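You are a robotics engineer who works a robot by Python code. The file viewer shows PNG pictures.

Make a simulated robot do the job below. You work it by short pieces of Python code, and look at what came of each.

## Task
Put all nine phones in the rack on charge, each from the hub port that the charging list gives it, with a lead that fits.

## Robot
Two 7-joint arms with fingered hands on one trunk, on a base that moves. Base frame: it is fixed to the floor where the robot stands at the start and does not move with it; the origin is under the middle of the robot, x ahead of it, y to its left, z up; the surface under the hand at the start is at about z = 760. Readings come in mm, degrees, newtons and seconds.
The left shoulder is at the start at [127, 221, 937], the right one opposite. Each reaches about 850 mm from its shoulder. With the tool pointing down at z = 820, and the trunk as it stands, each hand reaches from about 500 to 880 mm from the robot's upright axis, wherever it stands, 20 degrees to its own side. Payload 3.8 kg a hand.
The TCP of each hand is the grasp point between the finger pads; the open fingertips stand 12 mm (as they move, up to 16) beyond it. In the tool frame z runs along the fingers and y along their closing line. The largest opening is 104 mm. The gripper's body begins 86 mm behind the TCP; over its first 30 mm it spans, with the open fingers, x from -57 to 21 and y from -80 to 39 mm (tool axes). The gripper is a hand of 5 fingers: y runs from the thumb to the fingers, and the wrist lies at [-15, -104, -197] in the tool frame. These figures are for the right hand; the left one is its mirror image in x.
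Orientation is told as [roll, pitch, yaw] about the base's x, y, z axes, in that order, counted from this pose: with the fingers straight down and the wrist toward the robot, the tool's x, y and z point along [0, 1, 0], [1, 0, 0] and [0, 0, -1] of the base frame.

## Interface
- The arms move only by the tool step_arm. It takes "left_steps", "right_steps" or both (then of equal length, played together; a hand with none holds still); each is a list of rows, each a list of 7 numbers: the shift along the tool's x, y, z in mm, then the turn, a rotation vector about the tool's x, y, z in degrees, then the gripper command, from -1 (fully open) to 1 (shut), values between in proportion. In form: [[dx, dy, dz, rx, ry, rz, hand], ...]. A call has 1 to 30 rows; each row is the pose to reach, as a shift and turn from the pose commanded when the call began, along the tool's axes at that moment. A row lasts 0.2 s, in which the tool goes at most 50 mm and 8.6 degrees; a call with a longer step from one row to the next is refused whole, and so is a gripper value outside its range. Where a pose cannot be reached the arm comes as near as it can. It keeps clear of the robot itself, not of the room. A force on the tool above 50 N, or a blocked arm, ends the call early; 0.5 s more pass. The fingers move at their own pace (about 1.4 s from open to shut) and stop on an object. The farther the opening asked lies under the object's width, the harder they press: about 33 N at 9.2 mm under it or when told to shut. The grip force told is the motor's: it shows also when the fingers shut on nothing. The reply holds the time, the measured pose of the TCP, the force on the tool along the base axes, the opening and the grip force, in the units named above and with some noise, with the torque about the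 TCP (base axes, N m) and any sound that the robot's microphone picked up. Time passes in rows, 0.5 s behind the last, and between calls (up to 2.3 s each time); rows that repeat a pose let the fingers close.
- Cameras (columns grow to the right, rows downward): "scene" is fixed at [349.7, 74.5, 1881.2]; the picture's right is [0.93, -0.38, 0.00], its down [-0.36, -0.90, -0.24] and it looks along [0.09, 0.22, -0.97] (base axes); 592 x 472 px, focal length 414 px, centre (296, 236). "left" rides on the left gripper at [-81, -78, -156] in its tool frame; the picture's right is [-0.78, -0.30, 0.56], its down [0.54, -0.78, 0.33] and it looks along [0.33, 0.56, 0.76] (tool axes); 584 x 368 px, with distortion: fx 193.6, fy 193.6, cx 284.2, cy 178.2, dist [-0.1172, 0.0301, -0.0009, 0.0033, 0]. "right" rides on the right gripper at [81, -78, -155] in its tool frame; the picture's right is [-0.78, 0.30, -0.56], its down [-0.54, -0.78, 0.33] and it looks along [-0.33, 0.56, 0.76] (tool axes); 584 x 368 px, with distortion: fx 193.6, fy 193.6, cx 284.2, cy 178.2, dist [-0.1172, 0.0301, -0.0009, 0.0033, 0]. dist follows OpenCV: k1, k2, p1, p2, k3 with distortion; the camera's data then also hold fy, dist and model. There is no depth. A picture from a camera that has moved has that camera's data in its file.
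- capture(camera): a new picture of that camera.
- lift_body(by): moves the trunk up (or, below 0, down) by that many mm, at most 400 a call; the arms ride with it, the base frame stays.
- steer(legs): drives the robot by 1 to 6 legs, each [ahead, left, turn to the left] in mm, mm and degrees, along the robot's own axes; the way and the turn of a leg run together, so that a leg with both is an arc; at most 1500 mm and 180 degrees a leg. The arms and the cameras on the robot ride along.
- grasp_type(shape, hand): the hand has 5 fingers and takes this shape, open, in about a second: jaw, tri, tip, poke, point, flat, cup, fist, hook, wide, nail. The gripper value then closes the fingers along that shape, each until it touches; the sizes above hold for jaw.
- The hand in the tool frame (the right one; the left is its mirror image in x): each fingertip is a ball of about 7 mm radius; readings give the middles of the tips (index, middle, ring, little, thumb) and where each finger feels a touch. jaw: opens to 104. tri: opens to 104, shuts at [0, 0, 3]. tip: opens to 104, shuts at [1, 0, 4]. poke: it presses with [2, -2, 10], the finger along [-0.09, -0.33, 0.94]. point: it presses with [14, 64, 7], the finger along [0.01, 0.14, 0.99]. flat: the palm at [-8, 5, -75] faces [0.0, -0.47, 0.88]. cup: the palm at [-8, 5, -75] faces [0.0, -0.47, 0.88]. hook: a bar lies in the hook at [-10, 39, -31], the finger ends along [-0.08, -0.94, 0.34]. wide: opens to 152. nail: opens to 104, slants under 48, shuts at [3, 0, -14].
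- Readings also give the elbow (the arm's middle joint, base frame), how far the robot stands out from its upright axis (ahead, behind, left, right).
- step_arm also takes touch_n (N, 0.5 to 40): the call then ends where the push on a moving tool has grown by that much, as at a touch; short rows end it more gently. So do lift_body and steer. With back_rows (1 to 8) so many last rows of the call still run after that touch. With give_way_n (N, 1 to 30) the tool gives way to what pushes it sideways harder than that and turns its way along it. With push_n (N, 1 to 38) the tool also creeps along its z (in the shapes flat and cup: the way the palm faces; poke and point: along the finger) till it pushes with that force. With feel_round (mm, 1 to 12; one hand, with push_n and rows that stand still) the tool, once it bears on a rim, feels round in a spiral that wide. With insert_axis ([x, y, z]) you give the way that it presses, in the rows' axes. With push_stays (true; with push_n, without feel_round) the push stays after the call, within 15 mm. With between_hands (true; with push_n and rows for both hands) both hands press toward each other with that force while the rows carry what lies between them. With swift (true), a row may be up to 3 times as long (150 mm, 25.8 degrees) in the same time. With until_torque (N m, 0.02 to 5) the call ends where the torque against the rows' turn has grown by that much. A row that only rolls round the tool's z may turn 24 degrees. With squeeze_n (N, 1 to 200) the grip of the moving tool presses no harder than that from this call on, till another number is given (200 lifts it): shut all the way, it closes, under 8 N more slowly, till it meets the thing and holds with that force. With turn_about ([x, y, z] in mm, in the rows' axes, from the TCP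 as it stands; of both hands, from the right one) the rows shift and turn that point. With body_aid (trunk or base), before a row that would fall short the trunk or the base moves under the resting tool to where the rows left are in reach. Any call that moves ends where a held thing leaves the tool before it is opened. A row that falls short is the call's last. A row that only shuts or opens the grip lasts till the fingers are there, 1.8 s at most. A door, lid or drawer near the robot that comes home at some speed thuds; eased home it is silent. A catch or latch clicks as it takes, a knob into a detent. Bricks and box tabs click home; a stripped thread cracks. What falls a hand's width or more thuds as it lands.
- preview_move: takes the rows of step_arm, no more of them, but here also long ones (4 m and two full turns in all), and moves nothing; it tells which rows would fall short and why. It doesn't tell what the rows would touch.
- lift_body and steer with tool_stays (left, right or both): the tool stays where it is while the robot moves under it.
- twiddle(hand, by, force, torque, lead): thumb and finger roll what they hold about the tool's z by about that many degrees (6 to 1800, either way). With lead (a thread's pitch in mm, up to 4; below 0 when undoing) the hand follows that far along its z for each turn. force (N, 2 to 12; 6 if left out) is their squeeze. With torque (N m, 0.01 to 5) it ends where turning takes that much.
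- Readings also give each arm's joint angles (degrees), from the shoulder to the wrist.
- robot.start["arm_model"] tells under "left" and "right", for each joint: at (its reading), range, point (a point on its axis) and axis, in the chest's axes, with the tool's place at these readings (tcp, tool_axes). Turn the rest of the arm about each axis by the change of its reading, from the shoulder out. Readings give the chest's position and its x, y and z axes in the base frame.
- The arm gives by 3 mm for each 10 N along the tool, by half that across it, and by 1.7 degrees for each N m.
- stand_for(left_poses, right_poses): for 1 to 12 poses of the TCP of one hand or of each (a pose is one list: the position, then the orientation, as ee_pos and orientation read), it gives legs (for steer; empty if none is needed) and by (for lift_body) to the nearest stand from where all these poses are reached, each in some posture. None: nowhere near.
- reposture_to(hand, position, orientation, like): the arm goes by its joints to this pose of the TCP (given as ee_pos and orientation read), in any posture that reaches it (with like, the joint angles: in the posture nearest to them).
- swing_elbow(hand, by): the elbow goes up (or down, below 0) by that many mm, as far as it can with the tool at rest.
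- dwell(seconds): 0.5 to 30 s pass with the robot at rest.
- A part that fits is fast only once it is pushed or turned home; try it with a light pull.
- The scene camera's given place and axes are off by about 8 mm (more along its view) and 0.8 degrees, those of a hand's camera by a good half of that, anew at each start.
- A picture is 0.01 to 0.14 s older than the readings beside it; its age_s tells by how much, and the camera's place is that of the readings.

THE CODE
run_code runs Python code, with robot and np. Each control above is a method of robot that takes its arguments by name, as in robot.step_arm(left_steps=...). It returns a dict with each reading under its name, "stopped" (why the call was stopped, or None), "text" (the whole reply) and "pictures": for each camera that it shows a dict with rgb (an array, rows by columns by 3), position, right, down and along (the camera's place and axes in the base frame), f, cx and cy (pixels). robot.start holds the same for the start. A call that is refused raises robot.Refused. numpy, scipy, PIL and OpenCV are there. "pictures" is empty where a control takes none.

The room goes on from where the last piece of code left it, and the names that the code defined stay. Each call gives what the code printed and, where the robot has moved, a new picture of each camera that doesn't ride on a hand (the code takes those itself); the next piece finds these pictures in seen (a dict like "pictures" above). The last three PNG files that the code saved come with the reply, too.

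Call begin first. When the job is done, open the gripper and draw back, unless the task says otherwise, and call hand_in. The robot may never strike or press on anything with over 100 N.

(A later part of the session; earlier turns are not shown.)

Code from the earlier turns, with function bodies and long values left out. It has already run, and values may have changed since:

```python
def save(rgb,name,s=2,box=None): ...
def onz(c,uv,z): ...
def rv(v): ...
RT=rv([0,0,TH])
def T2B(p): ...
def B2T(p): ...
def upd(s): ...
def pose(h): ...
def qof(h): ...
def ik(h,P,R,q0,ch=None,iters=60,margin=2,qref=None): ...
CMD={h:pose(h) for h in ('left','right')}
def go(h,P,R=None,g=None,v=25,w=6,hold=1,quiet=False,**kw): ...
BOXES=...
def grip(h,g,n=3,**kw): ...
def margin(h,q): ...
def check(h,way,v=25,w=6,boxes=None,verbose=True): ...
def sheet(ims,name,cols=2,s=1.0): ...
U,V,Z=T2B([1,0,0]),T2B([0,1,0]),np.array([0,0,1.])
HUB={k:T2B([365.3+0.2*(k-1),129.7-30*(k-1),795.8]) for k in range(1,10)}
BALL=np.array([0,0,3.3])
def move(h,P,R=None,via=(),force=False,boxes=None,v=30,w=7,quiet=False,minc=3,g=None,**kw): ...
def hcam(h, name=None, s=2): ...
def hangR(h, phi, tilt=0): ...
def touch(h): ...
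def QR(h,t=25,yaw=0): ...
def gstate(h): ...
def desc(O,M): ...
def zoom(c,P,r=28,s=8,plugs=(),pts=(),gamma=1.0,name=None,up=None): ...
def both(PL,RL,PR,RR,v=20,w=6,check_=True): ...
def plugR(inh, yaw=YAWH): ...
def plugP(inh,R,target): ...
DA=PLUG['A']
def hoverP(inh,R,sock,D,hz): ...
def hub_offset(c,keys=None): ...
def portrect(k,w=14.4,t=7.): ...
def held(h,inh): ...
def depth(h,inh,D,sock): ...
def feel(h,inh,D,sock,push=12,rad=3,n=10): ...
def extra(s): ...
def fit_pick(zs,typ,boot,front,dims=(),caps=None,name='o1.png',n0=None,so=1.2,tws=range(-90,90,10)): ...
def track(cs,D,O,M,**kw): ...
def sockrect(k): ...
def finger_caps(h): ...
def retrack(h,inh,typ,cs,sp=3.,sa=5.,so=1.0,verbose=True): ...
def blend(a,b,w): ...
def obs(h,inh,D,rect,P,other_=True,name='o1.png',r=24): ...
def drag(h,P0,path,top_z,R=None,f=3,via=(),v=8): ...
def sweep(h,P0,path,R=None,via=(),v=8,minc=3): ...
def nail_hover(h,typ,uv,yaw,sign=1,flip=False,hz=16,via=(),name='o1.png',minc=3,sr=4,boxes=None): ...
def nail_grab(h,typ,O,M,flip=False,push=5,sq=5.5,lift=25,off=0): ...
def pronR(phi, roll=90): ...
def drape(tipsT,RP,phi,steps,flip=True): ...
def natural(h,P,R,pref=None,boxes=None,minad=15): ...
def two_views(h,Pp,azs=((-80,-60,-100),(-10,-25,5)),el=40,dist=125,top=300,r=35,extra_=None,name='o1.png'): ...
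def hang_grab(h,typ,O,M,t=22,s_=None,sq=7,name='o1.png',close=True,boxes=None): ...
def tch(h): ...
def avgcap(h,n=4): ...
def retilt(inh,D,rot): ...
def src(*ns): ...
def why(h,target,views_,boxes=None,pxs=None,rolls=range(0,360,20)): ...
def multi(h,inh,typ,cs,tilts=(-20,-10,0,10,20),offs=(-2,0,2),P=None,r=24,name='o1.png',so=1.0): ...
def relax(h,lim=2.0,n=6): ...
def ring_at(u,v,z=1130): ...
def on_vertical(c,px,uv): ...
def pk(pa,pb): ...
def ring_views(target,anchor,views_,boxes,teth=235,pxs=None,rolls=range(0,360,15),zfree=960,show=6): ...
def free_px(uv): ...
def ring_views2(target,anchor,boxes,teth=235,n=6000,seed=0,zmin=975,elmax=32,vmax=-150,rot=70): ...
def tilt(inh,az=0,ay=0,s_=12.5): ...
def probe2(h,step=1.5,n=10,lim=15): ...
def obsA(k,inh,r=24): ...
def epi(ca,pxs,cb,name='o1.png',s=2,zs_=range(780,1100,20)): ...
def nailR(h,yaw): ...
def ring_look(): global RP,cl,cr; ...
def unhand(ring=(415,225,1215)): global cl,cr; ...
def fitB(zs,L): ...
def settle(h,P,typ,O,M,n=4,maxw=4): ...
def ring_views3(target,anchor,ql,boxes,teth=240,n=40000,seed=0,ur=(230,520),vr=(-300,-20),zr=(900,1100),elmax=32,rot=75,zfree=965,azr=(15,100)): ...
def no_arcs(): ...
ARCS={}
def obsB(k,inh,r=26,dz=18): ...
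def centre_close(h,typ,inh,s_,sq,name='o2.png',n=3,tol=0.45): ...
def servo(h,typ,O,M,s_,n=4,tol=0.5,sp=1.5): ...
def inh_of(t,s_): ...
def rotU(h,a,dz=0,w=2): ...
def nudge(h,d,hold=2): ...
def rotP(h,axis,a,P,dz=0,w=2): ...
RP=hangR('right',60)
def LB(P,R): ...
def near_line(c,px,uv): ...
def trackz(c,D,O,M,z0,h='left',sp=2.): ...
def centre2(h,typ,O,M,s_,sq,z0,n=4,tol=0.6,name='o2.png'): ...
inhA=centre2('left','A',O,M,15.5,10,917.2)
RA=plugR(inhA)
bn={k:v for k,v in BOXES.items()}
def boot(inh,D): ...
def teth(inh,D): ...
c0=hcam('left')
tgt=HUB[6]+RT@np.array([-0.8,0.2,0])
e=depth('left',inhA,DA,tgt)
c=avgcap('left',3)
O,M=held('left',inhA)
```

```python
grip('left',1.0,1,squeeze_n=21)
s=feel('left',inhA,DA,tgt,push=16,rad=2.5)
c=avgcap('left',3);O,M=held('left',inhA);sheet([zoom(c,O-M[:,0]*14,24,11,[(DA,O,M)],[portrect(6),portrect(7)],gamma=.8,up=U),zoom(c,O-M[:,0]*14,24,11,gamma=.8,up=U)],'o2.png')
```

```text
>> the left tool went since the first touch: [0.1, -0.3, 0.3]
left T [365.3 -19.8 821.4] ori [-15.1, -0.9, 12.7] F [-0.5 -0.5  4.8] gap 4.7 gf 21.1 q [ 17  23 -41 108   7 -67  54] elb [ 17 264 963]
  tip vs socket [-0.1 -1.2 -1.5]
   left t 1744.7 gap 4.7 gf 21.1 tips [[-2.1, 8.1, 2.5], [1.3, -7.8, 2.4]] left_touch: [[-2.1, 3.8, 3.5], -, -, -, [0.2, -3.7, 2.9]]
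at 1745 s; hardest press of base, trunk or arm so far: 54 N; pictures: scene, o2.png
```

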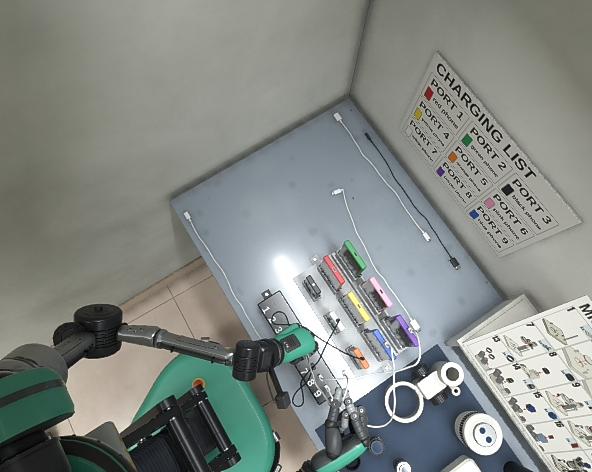

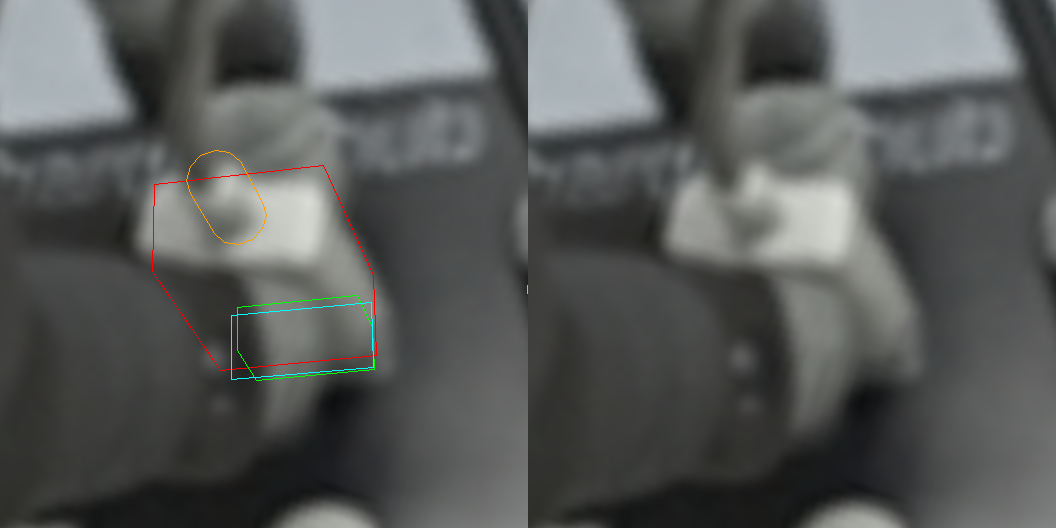

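```python
nudge('left',[0,0,5]);nudge('left',[0,0,3]);gstate('left')
c=avgcap('left',4);O,M=held('left',inhA)
i2,Os,M2=retrack('left',inhA,'A',[c],sp=1.,sa=5.,so=0.01);O2,M2=held('left',i2);desc(O,M);desc(O2,M2)
sheet([zoom(c,O-M[:,0]*14,20,14,[(DA,O2,M2)],[portrect(6)],gamma=.8,up=U),zoom(c,O-M[:,0]*14,20,14,gamma=.8,up=U)],'o2.png');print(hub_offset(c))
```

```text
ball [366.9 -20.4 822.5] F [-0.1  0.1 -0.4] gap 4.6 gf 20.8 left_touch: [[-1.6, 4.8, 2.8], -, -, -, [2.7, -3.5, 2.4]]
  ball [365.9 -18.2 825.4] F [0.3 0.1 0.5] gap 4.6 gf 21.2 left_touch: [[-0.7, 3.9, 3.4], -, -, -, [1.9, -3.6, 1.2]]
   left t 1746.5 gap 4.6 gf 21.2 tips [[-2.8, 6.9, 3.1], [3.7, -8.0, 1.7]] left_touch: [[-0.7, 3.9, 3.4], -, -, -, [1.9, -3.6, 1.2]]
  track inl 0.44 offs [0.] moved 1.6 [ 3.4 -2.3 -0.3] {}
  plug O [366.  -18.9 809.5] axis [-0.002 -0.001 -1.   ] normal yaw 0.4
  plug O [365.6 -17.4 809.6] axis [ 0.038 -0.007 -0.999] normal yaw -3.0
[(2, [-0.3, 0.65]), (9, [-0.03, 0.78])]
at 1747 s; hardest press of base, trunk or arm so far: 54 N; pictures: scene, o2.png
```

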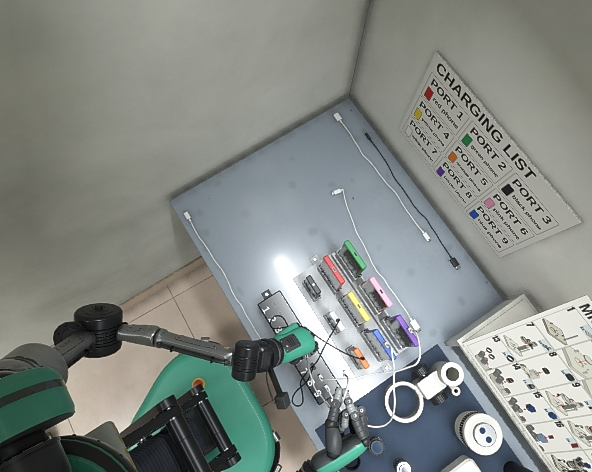

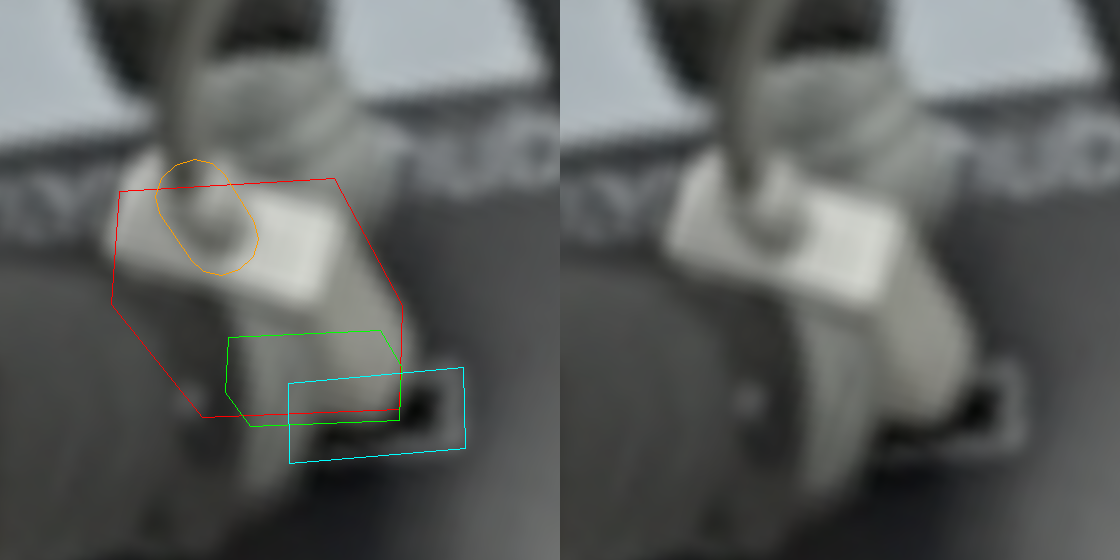

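```python
grip('left',1.0,3,squeeze_n=7);gstate('left');upd(robot.dwell(seconds=1));gstate('left')
def lookA(k,inh,r=20,s=14,D=DA,name='o2.png'):
    c=avgcap('left',4);O,M=held('left',inh);rect=[portrect(k)] if isinstance(k,int) else [sockrect(k)]
    sheet([zoom(c,O-M[:,0]*14,r,s,[(D,O,M)],rect,gamma=.8,up=U),zoom(c,O-M[:,0]*14,r,s,gamma=.8,up=U)],name);return c
c=lookA(6,inhA)
```

```text
left t 1747.6 gap 2.6 gf 7.3 tips [[-1.0, 8.1, 3.6], [3.5, -8.0, 3.0]] left_touch: [[-0.7, 4.0, 4.5], -, -, -, [1.0, -3.9, 3.2]]
   left t 1748.6 gap 1.8 gf 6.7 tips [[-2.5, 8.6, 4.2], [2.5, -10.5, 2.6]] left_touch: [[-0.1, 3.1, 4.2], -, -, -, [1.7, -4.0, 3.0]]
at 1749 s; hardest press of base, trunk or arm so far: 54 N; pictures: scene, o2.png
```

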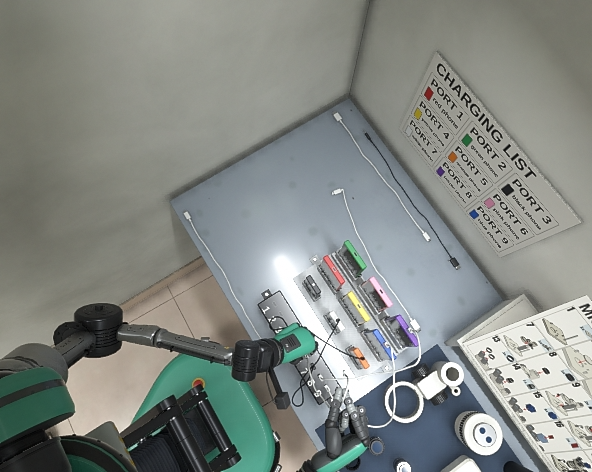

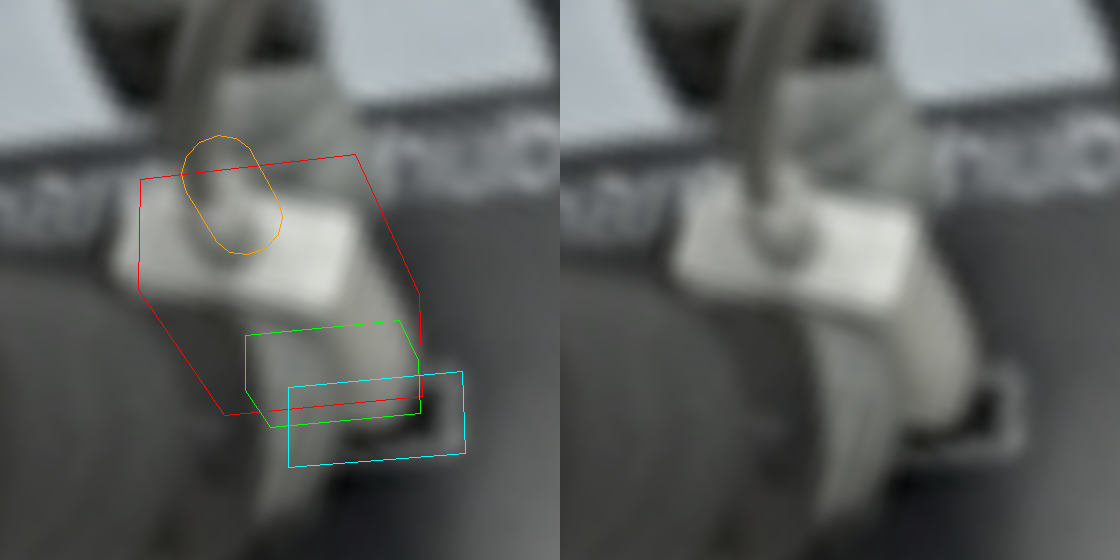

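```python
def fit_yaw(h,inh,D,c,yaws=range(-35,36,5),**kw):
    res=[];p,R=pose(h)
    for a in yaws:
        s_=(inh[0]-BALL)@inh[1][:,0];M=R@inh[1];M=rv(Z*a)@M
        O2,M2,Os,_=track([c],D,p+R@inh[0],M,caps=finger_caps(h),sp=1.0,sa=3.,so=0.01,iters=(2.5,2.,1.5,1.),verbose=False);res.append((track.q,a,O2,M2))
    res.sort(key=lambda x:-x[0])
    for x in res[:3]: print('  q',round(x[0],2),x[1],'O',B2T(x[2]).round(1),'axis',B2T(x[3][:,0]).round(3),'nyaw',round(np.degrees(np.arctan2(*B2T(x[3][:,2])[1::-1])),1))
    return (R.T@(res[0][2]-p),R.T@res[0][3])
i2=fit_yaw('left',inhA,DA,c)
for phi in (95,85,75):
    R2=hangR('right',phi);r=check('right',[(T2B([385,-105,1068]),R2)])
    if r[0] and r[1][0]>5 and r[2]>10: move('right',T2B([385,-105,1068]),R2,w=3);break
upd(robot.dwell(seconds=2));gstate('left')
c=avgcap('left',4);i2=fit_yaw('left',inhA,DA,c);c=lookA(6,i2);save(c['rgb'],'o1.png')
```

```text
q 5.67 -20 O [365.8 -17.9 809.7] axis [ 0.049  0.008 -0.999] nyaw -18.3
  q 5.64 -15 O [365.7 -17.9 809.7] axis [ 0.046  0.008 -0.999] nyaw -16.8
  q 5.63 -25 O [365.7 -18.  809.7] axis [ 0.038  0.012 -0.999] nyaw -20.4
  check 6 rows ikerr 0.0 margin 16 (128, 'h2-row2') arm 67 q [ 40.  61. -57. 110.  -4.  16. 155.] | every row is in reach
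right T [ 385.4 -105.9 1066.7] ori [89.9, -0.2, 15.3] F [0.5 0.9 0.8] gap 0.1 gf 3.3 q [ 40  60 -57 110  -4  16 156] elb [  47 -514 1102]
   left t 1753.4 gap 1.8 gf 6.8 tips [[-2.5, 8.6, 4.2], [2.5, -10.5, 2.6]] left_touch: [[-0.7, 2.6, 3.2], -, -, -, [2.5, -3.8, 3.4]]
  q 5.3 -20 O [365.9 -17.8 809.7] axis [ 0.036  0.016 -0.999] nyaw -18.3
  q 5.29 -30 O [365.5 -18.  809.7] axis [ 0.024  0.017 -1.   ] nyaw -21.9
  q 5.26 -15 O [365.7 -17.8 809.8] axis [ 0.029  0.013 -0.999] nyaw -16.9
at 1753 s; hardest press of base, trunk or arm so far: 54 N; pictures: scene, o2.png, o1.png
```

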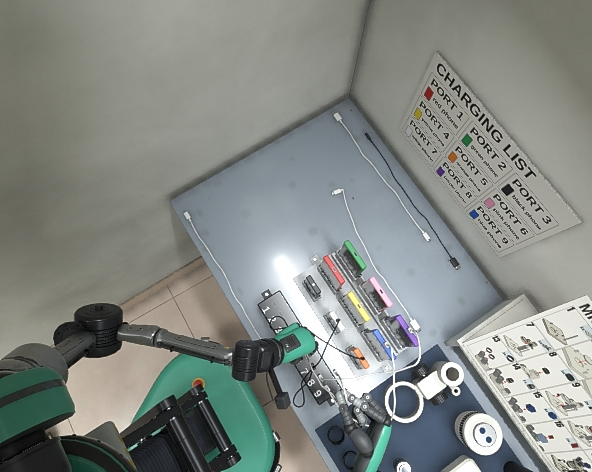

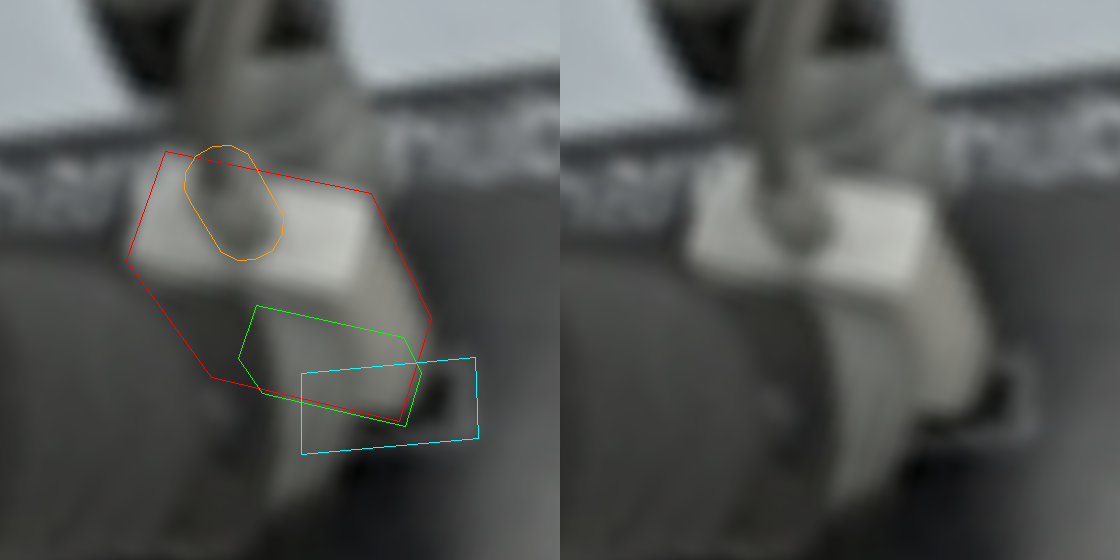

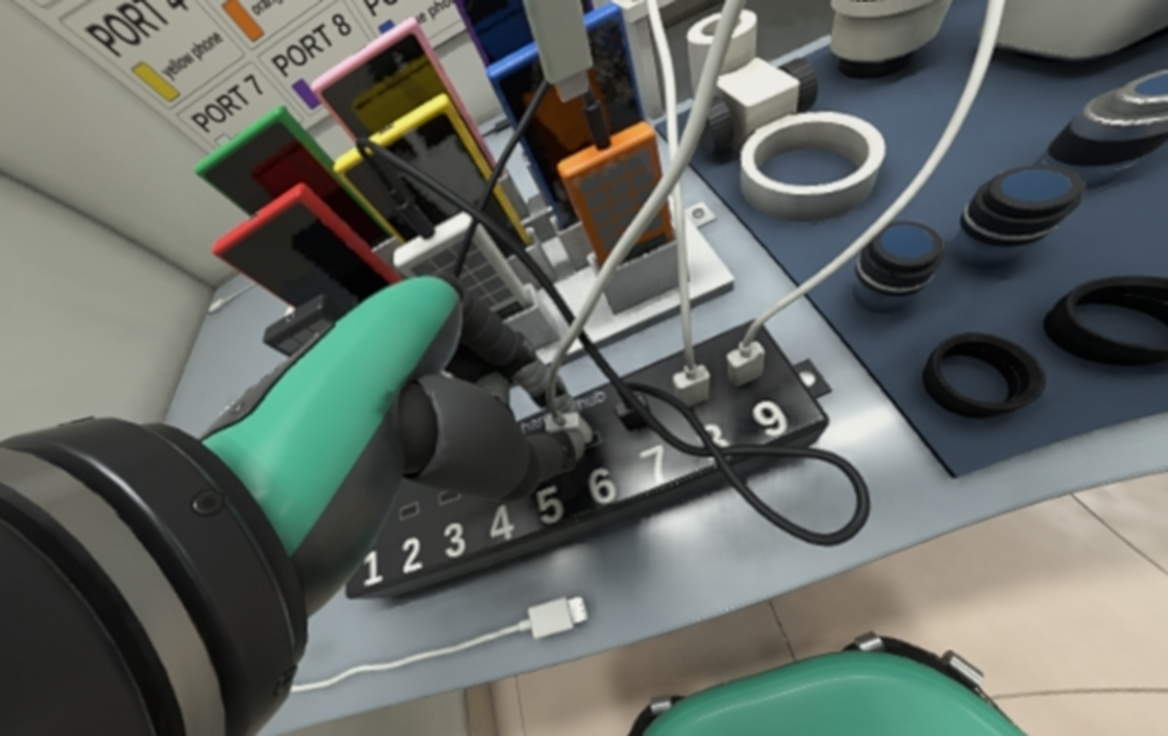

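```python
inhA=i2;RA=plugR(inhA);tgt=HUB[6]+RT@np.array([0.0,0.3,0])
move('left',hoverP(inhA,RA,tgt,DA,5),RA,w=3,v=3,boxes=bn,minc=0)
upd(robot.dwell(seconds=1));gstate('left')
c=avgcap('left',4);i2=fit_yaw('left',inhA,DA,c,yaws=(-8,-4,0,4,8));c=lookA(6,i2);print(depth('left',i2,DA,HUB[6]),hub_offset(c))
```

```text
left T [366.9 -22.2 827.2] ori [-16.0, 1.1, 31.6] F [ 0.  -0.5 -0.3] gap 1.8 gf 7.1 q [ 14  14 -40 108  -8 -78  69] elb [  9 225 948]
   left t 1756.2 gap 1.8 gf 7.0 tips [[-2.5, 8.6, 4.2], [2.5, -10.5, 2.6]] left_touch: [[0.0, 3.4, 4.2], -, -, -, [2.6, -4.2, 2.5]]
  q 5.48 -8 O [366.4 -23.6 809.3] axis [ 0.022 -0.006 -1.   ] nyaw -5.1
  q 5.32 4 O [366.1 -23.3 808.3] axis [ 0.003 -0.003 -1.   ] nyaw 6.8
  q 5.3 0 O [366.2 -23.4 808.3] axis [ 0.006 -0.01  -1.   ] nyaw 5.8
[ 0.3 -3.3  5.5] []
at 1756 s; hardest press of base, trunk or arm so far: 54 N; pictures: scene, o2.png
```

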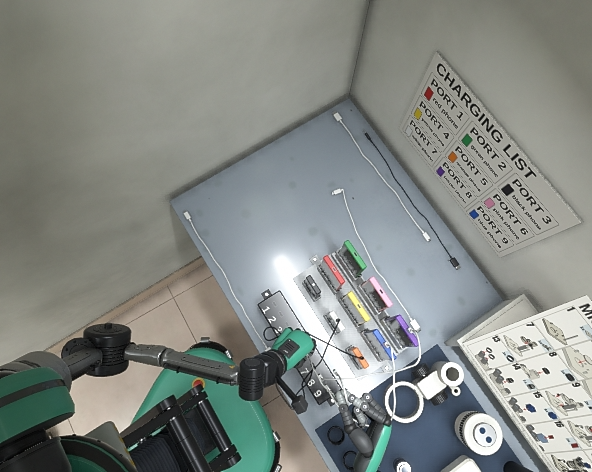

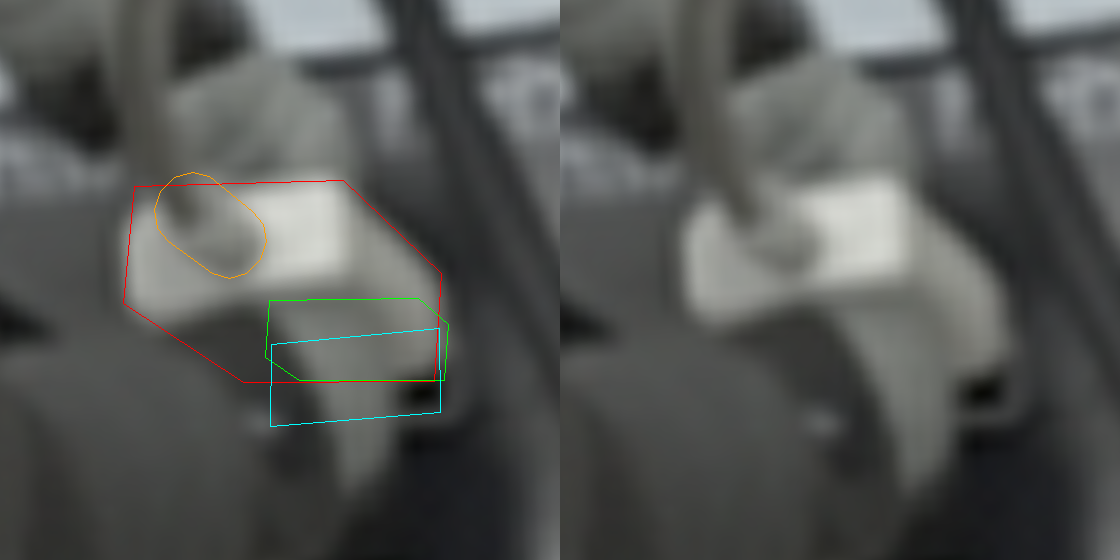

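```python
nudge('left',[-1.0,1.7,-2]);c=lookA(6,inhA,name='o1.png');print(depth('left',inhA,DA,HUB[6]))
go('left',CMD['left'][0]-Z*9,v=0.8,touch_n=3);print(depth('left',inhA,DA,HUB[6]),touch('left'))
c=lookA(6,inhA)
```

```text
ball [365.6 -20.4 821.7] F [ 0.2 -0.3 -0.1] gap 1.8 gf 7.5 left_touch: [[0.3, 3.3, 3.2], -, -, -, [1.8, -4.0, 3.6]]
[-1.7 -0.1  2. ]
  >> stopped in row 6 (left hand): touch
left T [365.7 -19.9 823.5] ori [-16.1, 0.9, 31.5] F [-0.2  1.1  0.8] gap 1.9 gf 6.9 q [ 14  15 -40 108  -8 -77  69] elb [  6 229 951]
[-1.2 -0.5  0.6] left_touch: [[-0.4, 3.0, 3.6], -, -, -, [1.2, -4.6, 2.9]]
at 1759 s; hardest press of base, trunk or arm so far: 54 N; pictures: scene, o1.png, o2.png
```

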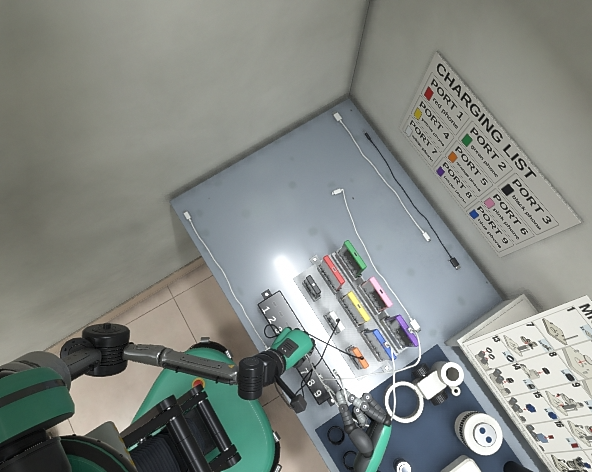

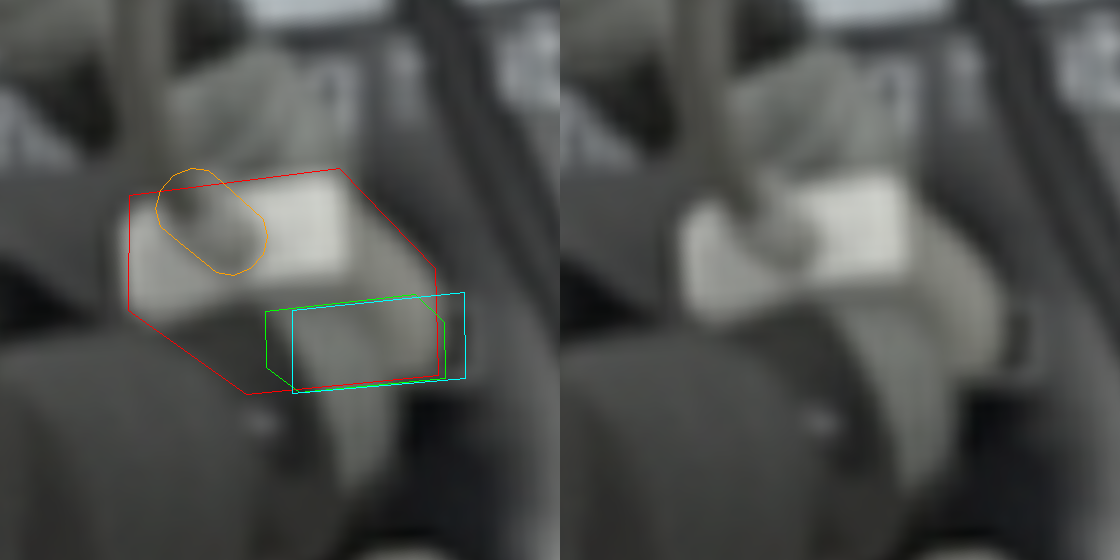

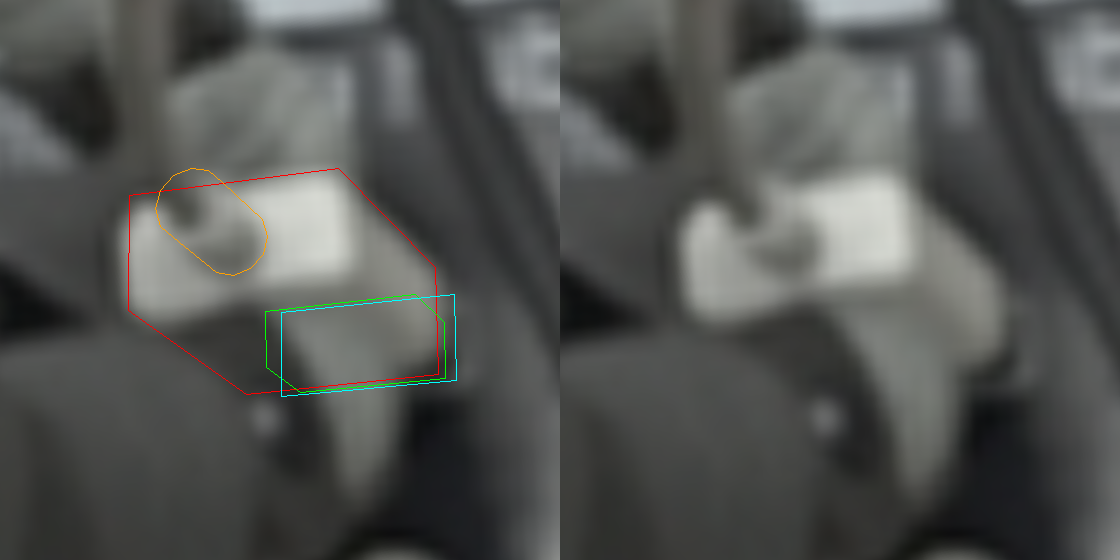

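```python
nudge('left',[0.4,-0.6,0.5])
grip('left',1.0,1,squeeze_n=13);gstate('left')
s=feel('left',inhA,DA,HUB[6],push=9,rad=2)
c=lookA(6,inhA)
```

```text
ball [366.  -20.7 820.3] F [ 0.6 -0.   1.6] gap 1.9 gf 6.7 left_touch: [[0.5, 3.1, 4.1], -, -, -, [0.8, -3.7, 2.9]]
   left t 1760.4 gap 1.1 gf 12.8 tips [[-11.3, 2.8, 3.3], [3.9, -4.6, 2.0]] left_touch: [[-9.7, 2.1, -0.3], -, -, -, [0.1, -3.0, 2.1]]
  >> the left tool went since the first touch: [-0.9, 0.2, -1.4]
left T [366.8 -18.8 820.6] ori [-15.5, 0.8, 31.6] F [0.7 0.1 4.8] gap 0.1 gf 13.1 q [ 13  14 -39 108  -9 -77  68] elb [  3 222 947]
  tip vs socket [-0.2  0.9 -2.3]
   left t 1777.3 gap 0.1 gf 13.1 tips [[-4.0, -5.0, 0.1], [14.2, -1.1, -1.4]] left_touch: [[1.2, -3.8, 1.2], -, -, -, [7.8, -3.0, -5.8]]
at 1777 s; hardest press of base, trunk or arm so far: 54 N; pictures: scene, o2.png
```

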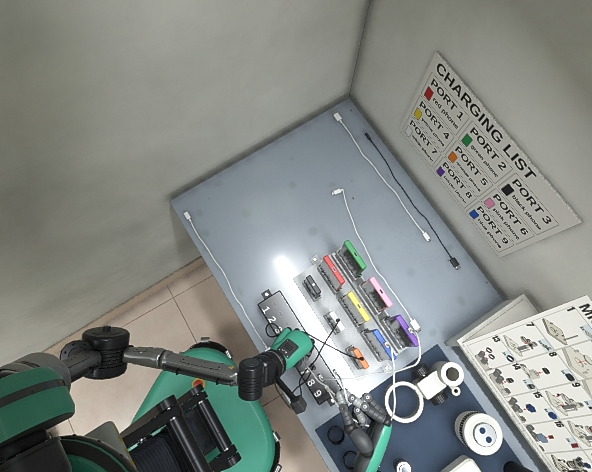

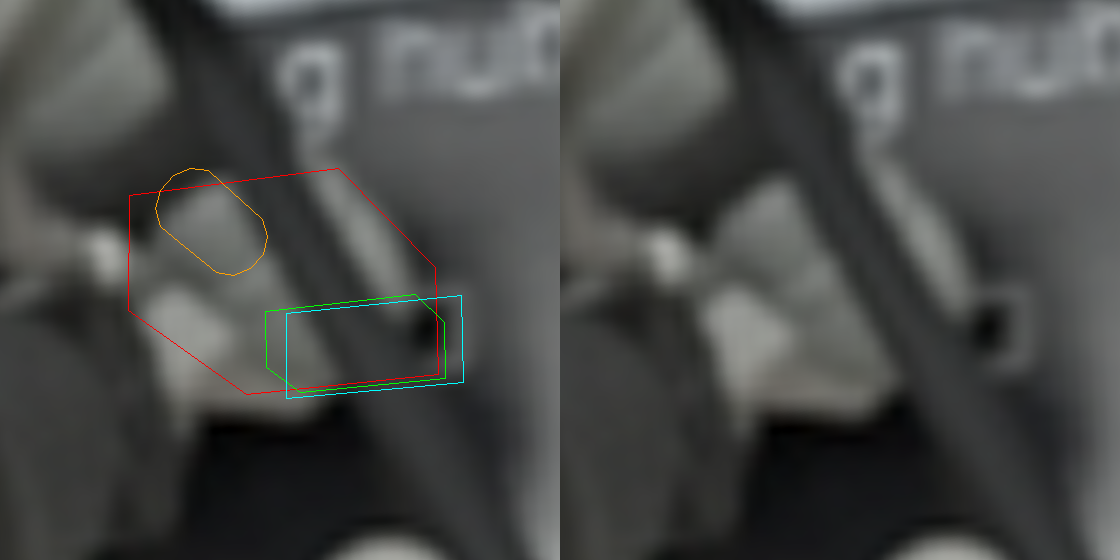

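```python
grip('left',1.0,1,squeeze_n=6);gstate('left')
nudge('left',[0,0,8]);c=hcam('left','o1.png')
pL,RL=CMD['left'];pR,RR=CMD['right']
both(pL+Z*60,RL,pR+Z*62,RR,v=8);gstate('left');c=hcam('left','o2.png')
```

```text
left t 1777.9 gap 0.1 gf 6.6 tips [[-3.5, -4.7, 0.1], [14.2, -2.3, -0.5]] left_touch: [[0.9, -3.7, 1.9], -, -, -, [7.5, -4.6, -5.1]]
  ball [364.9 -20.2 824.1] F [ 0.2  0.1 -0.1] gap 0.1 gf 6.1 left_touch: [[0.5, -2.7, -0.4], -, -, -, [8.9, -3.1, -3.0]]
left T [363.2 -19.  887.8] ori [-15.4, 0.8, 31.6] F [0.1 0.2 0.5] gap 0.1 gf 5.6 q [ 17  12 -37 115  -7 -88  65] elb [ 21 211 953]
right T [ 386.3 -104.8 1129.6] ori [89.8, -0.2, 15.1] F [ 0.  -0.4  0.4] gap 0.1 gf 2.9 q [ 58  66 -69 115   7  12 154] elb [  56 -531 1155]
  hands apart 258 max 257
   left t 1781.0 gap 0.1 gf 5.6 tips [[-3.0, -2.8, 1.3], [14.3, -1.8, -0.3]] left_touch: [[0.8, -2.6, -1.6], -, -, -, [8.9, -3.2, -1.5]]
at 1781 s; hardest press of base, trunk or arm so far: 54 N; pictures: scene, o1.png, o2.png
```

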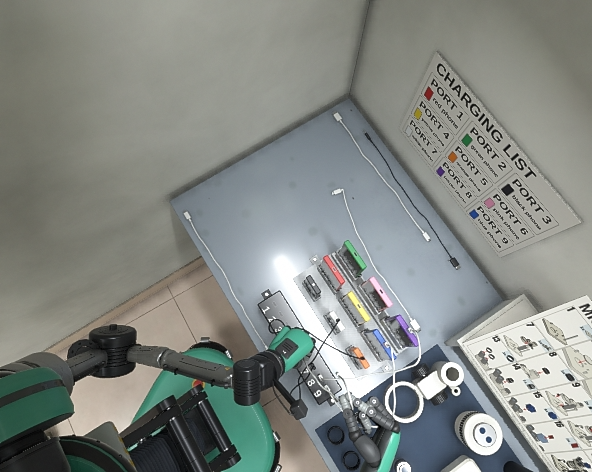

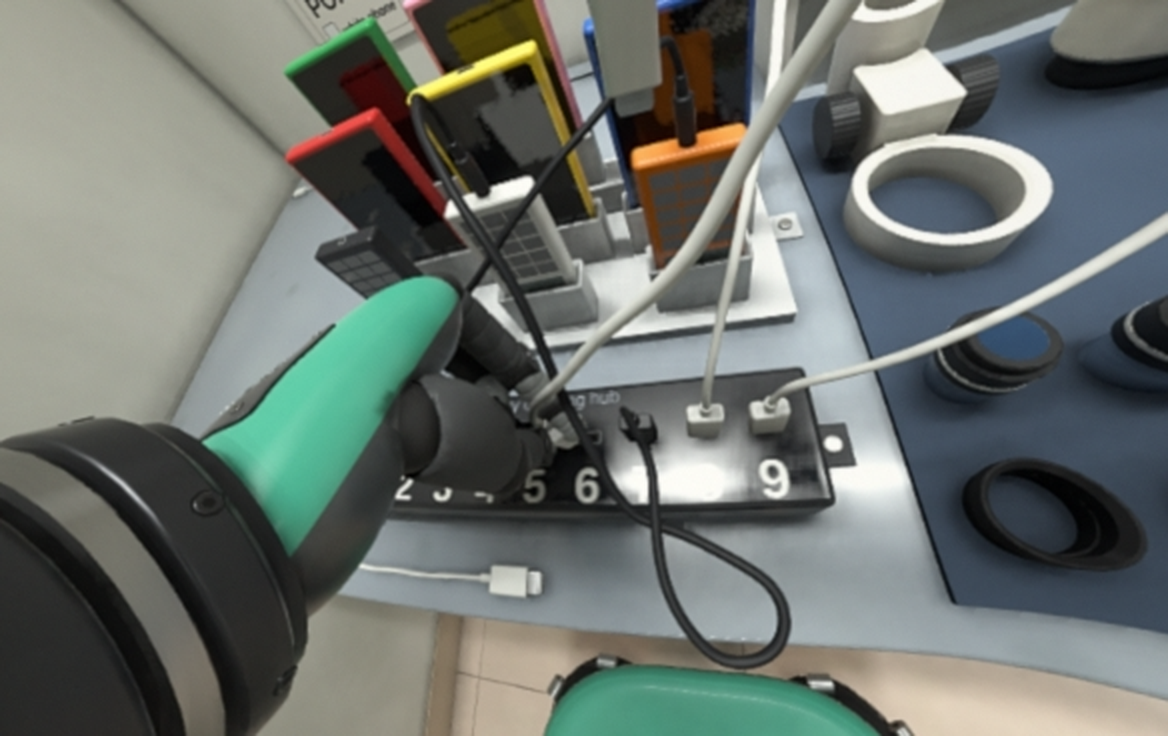

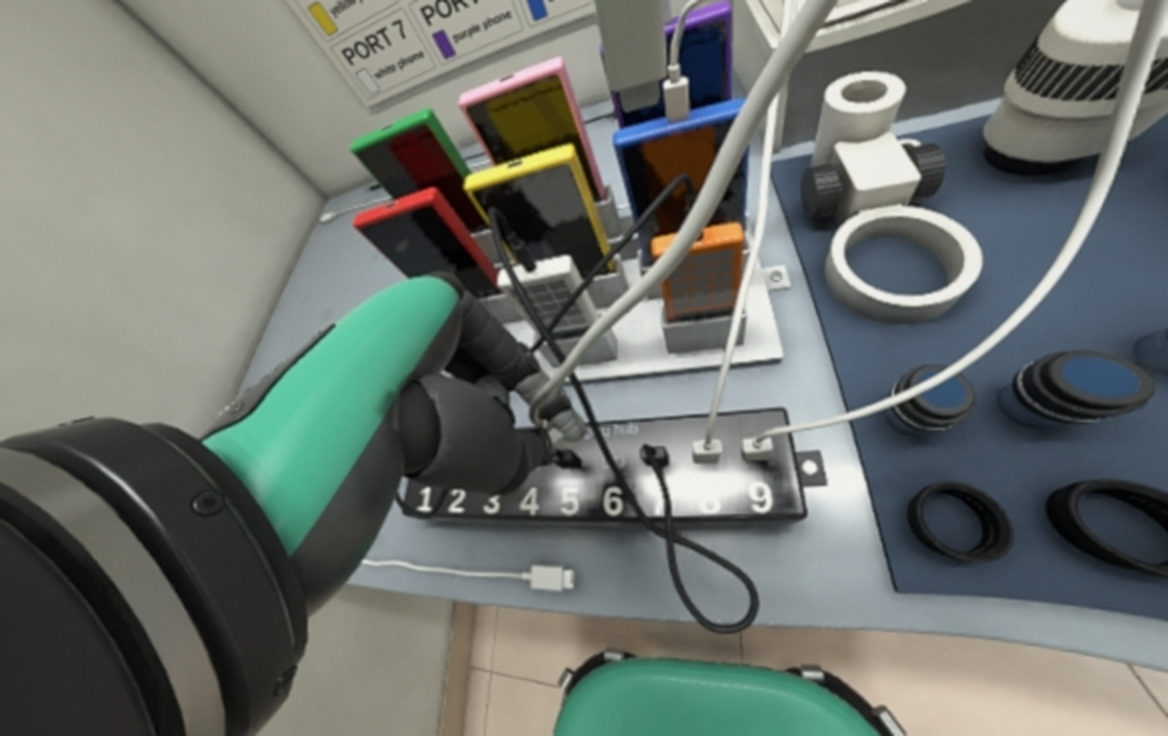

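```python
R95=hangR('right',95);RQ=QR('left',15,0)
for ring in ([375,90,1250],[375,60,1250],[375,30,1250]):
    q,e=ik('right',T2B(ring),R95,qof('right'),iters=100);print(ring,q.round(),round(e,1),round(margin('right',q)))
pL,RL=CMD['left'];pR,RR=CMD['right']
both(pL+Z*70+V*25,RQ,pR+Z*75+V*40,R95,v=10)
both(T2B([372,65,985]),RQ,T2B([375,60,1250]),R95,v=10);gstate('left');c=hcam('left','o1.png')
```

```text
[375, 90, 1250] [ 88.  37. -83. 114.  12. -19. 164.] 0.0 8
[375, 60, 1250] [ 89.  43. -84. 117.  12. -16. 166.] 0.0 6
[375, 30, 1250] [ 91.  49. -86. 119.  11. -12. 168.] 0.0 4
left T [364.9   6.2 959.6] ori [-14.9, 0.2, 10.7] F [ 1.  -0.3  0. ] gap 0.1 gf 5.8 q [ 23  20 -29 122  18 -90  44] elb [ 52 255 969]
right T [ 384.5  -64.4 1204.5] ori [90.0, -0.2, 15.3] F [ 0.1  0.1 -0.1] gap 0.1 gf 3.3 q [ 82  64 -84 119  14   3 160] elb [  89 -523 1198]
  hands apart 256 max 258
left T [372.4  66.2 983.2] ori [-15.0, 0.1, 10.2] F [-0.2 -0.6  0.6] gap 0.1 gf 6.0 q [ 23  25 -19 125  27 -92  39] elb [ 48 285 983]
right T [ 377.3   60.2 1250. ] ori [89.8, -0.2, 15.2] F [ 0.4  0.1 -0.3] gap 0.1 gf 2.8 q [ 83  42 -77 117  24 -18 150] elb [ 169 -446 1189]
  hands apart 267 max 265
   left t 1787.2 gap 0.1 gf 6.0 tips [[-3.0, -2.8, 1.3], [14.3, -1.8, -0.3]] left_touch: [[1.2, -1.8, -0.5], -, -, -, [9.2, -3.6, -1.9]]
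at 1787 s; hardest press of base, trunk or arm so far: 54 N; pictures: scene, o1.png
```

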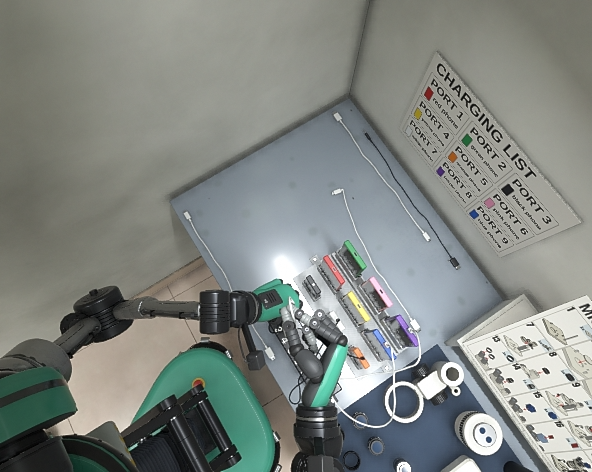

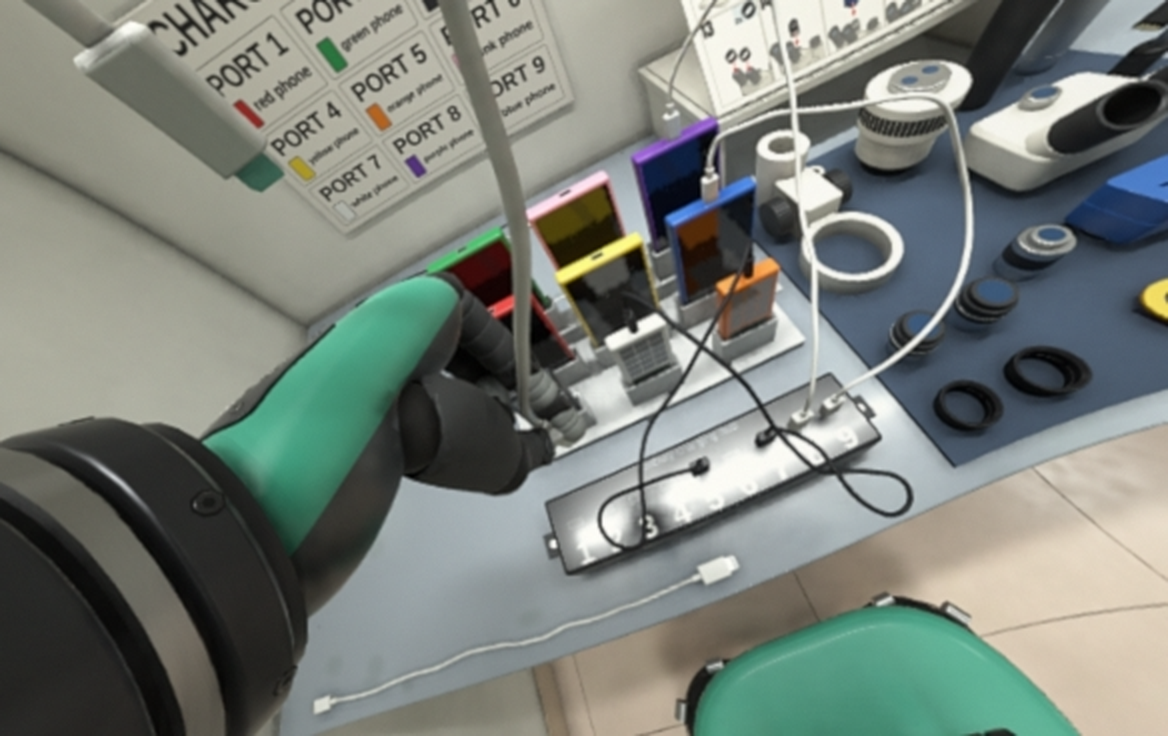

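```python
grip('left',0.3,3);gstate('left')
go('left',CMD['left'][0]+V*70-Z*5,v=10)
grip('left',0.45,1)
upd(robot.dwell(seconds=6));gstate('left');cl=hcam('left','o2.png')
```

```text
left t 1789.2 gap 38.1 gf 0.1 tips [[-0.3, 26.0, 4.4], [0.4, -25.9, 2.7]] None
left T [371.2 136.1 978.1] ori [-15.1, 0.0, 10.2] F [ 0.4 -0.3 -0.6] gap 38.1 gf 0.1 q [ 17  32  -7 125  36 -88  32] elb [ 14 317 986]
   left t 1798.6 gap 25.9 gf 0.2 tips [[0.7, 21.8, 3.8], [-0.4, -22.3, 2.8]] None
at 1799 s; hardest press of base, trunk or arm so far: 54 N; pictures: scene, o2.png
```

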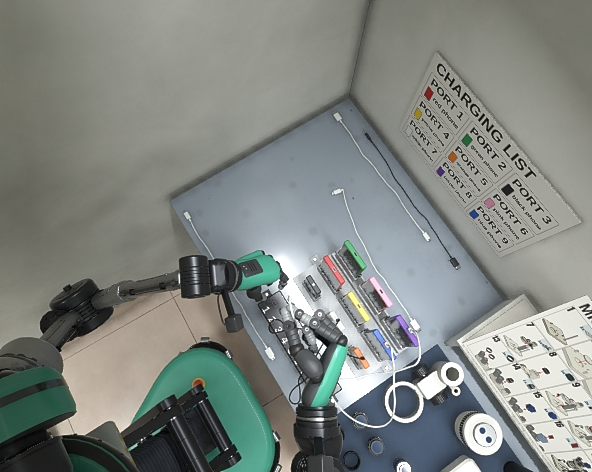

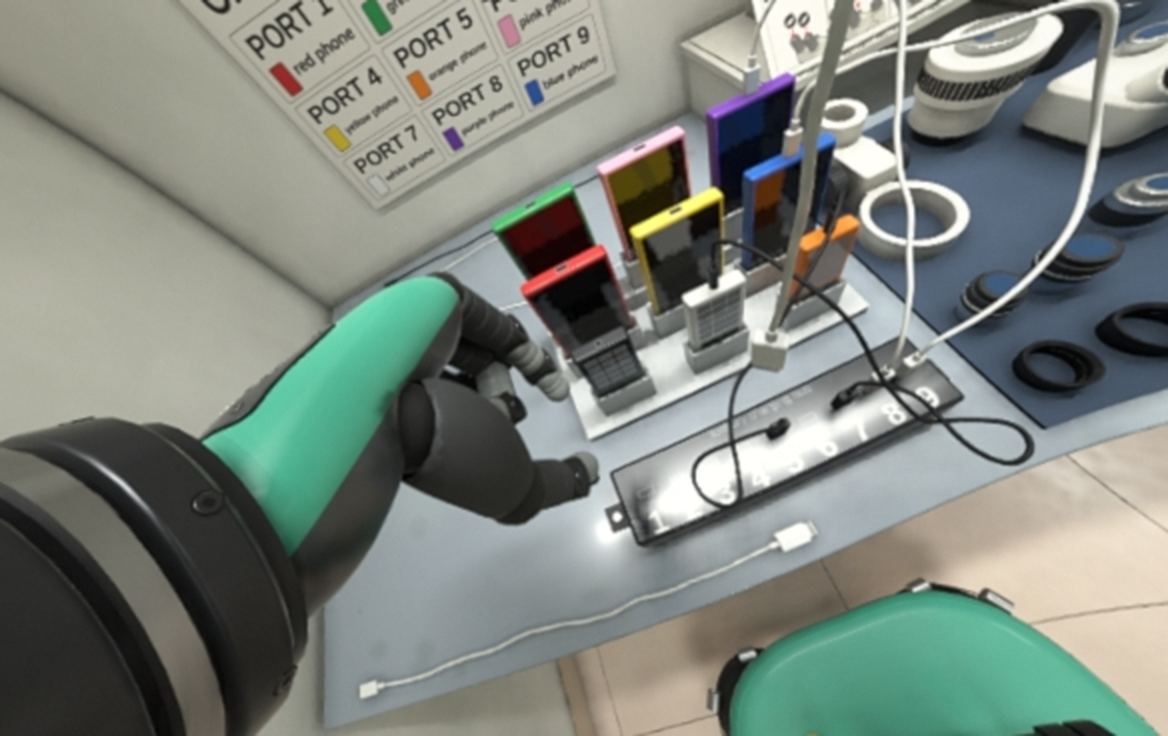

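```python
Pp=onz(cl,np.array([769,350])/2,964);print(B2T(Pp))
zs=two_views('left',Pp,azs=((-70,-60,-80),(-10,-25,5)),extra_={k:ARCS[k] for k in('loop5',)})
```

```text
[366.44941921  32.30796511 964.        ]
   view (-70, 40, 125, (480, 120))
   view (-10, 40, 125, (390, 160))
at 1802 s; hardest press of base, trunk or arm so far: 54 N; pictures: scene, o1.png
```

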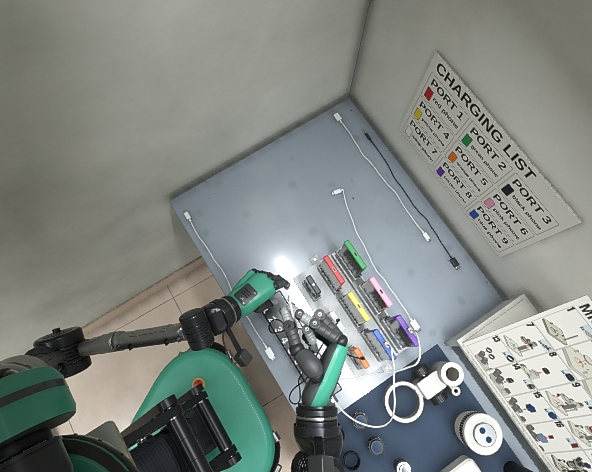

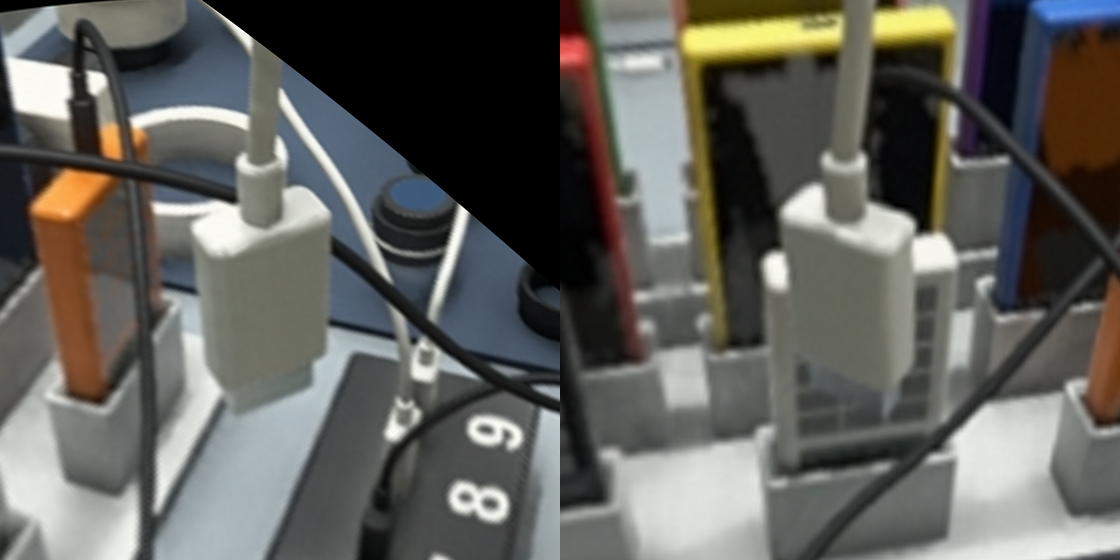

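```python
O,M=fit_pick(zs,'A',[(261,160),(283,158)],[(265,360),(293,355)])
```

```text
length 33.2 model 31.7
  q [5.16, 5.02, 5.01, 5.0]
  track inl 0.53 offs [1.2 1.5] moved 1.3 [-10.4   0.    0. ] {}
  plug O [367.5  31.6 950.8] axis [ 0.003 -0.042 -0.999] normal yaw -40.1
at 1802 s; hardest press of base, trunk or arm so far: 54 N; pictures: o1.png
```

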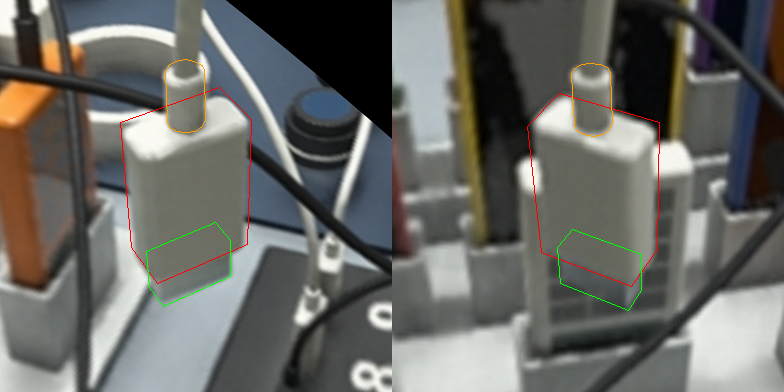

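```python
z0=O[2];inhA=hang_grab('left','A',O,M,t=15,s_=15,close=False)
if inhA is not None:
    upd(robot.dwell(seconds=2));O,M=held('left',inhA)
    inhA=centre2('left','A',O,M,14.5,11,z0)
```

```text
track inl 0.72 offs [0.] moved 1.5 [ 0.6 -0.1  0.2] {}
  inh [ 4.1 -0.8 15.9] ball along axis 13.3 across 0.7
  off axis/across/normal [-0.8 -0.5 -0.3]
   left t 1813.4 gap 5.1 gf 10.7 tips [[-2.1, 9.1, 3.5], [0.1, -9.2, 3.0]] left_touch: [[-2.5, 5.3, 3.4], -, -, -, [-1.5, -4.6, 2.9]]
  along 13.7 across -0.5
at 1813 s; hardest press of base, trunk or arm so far: 54 N; pictures: scene, o1.png, o2.png
```

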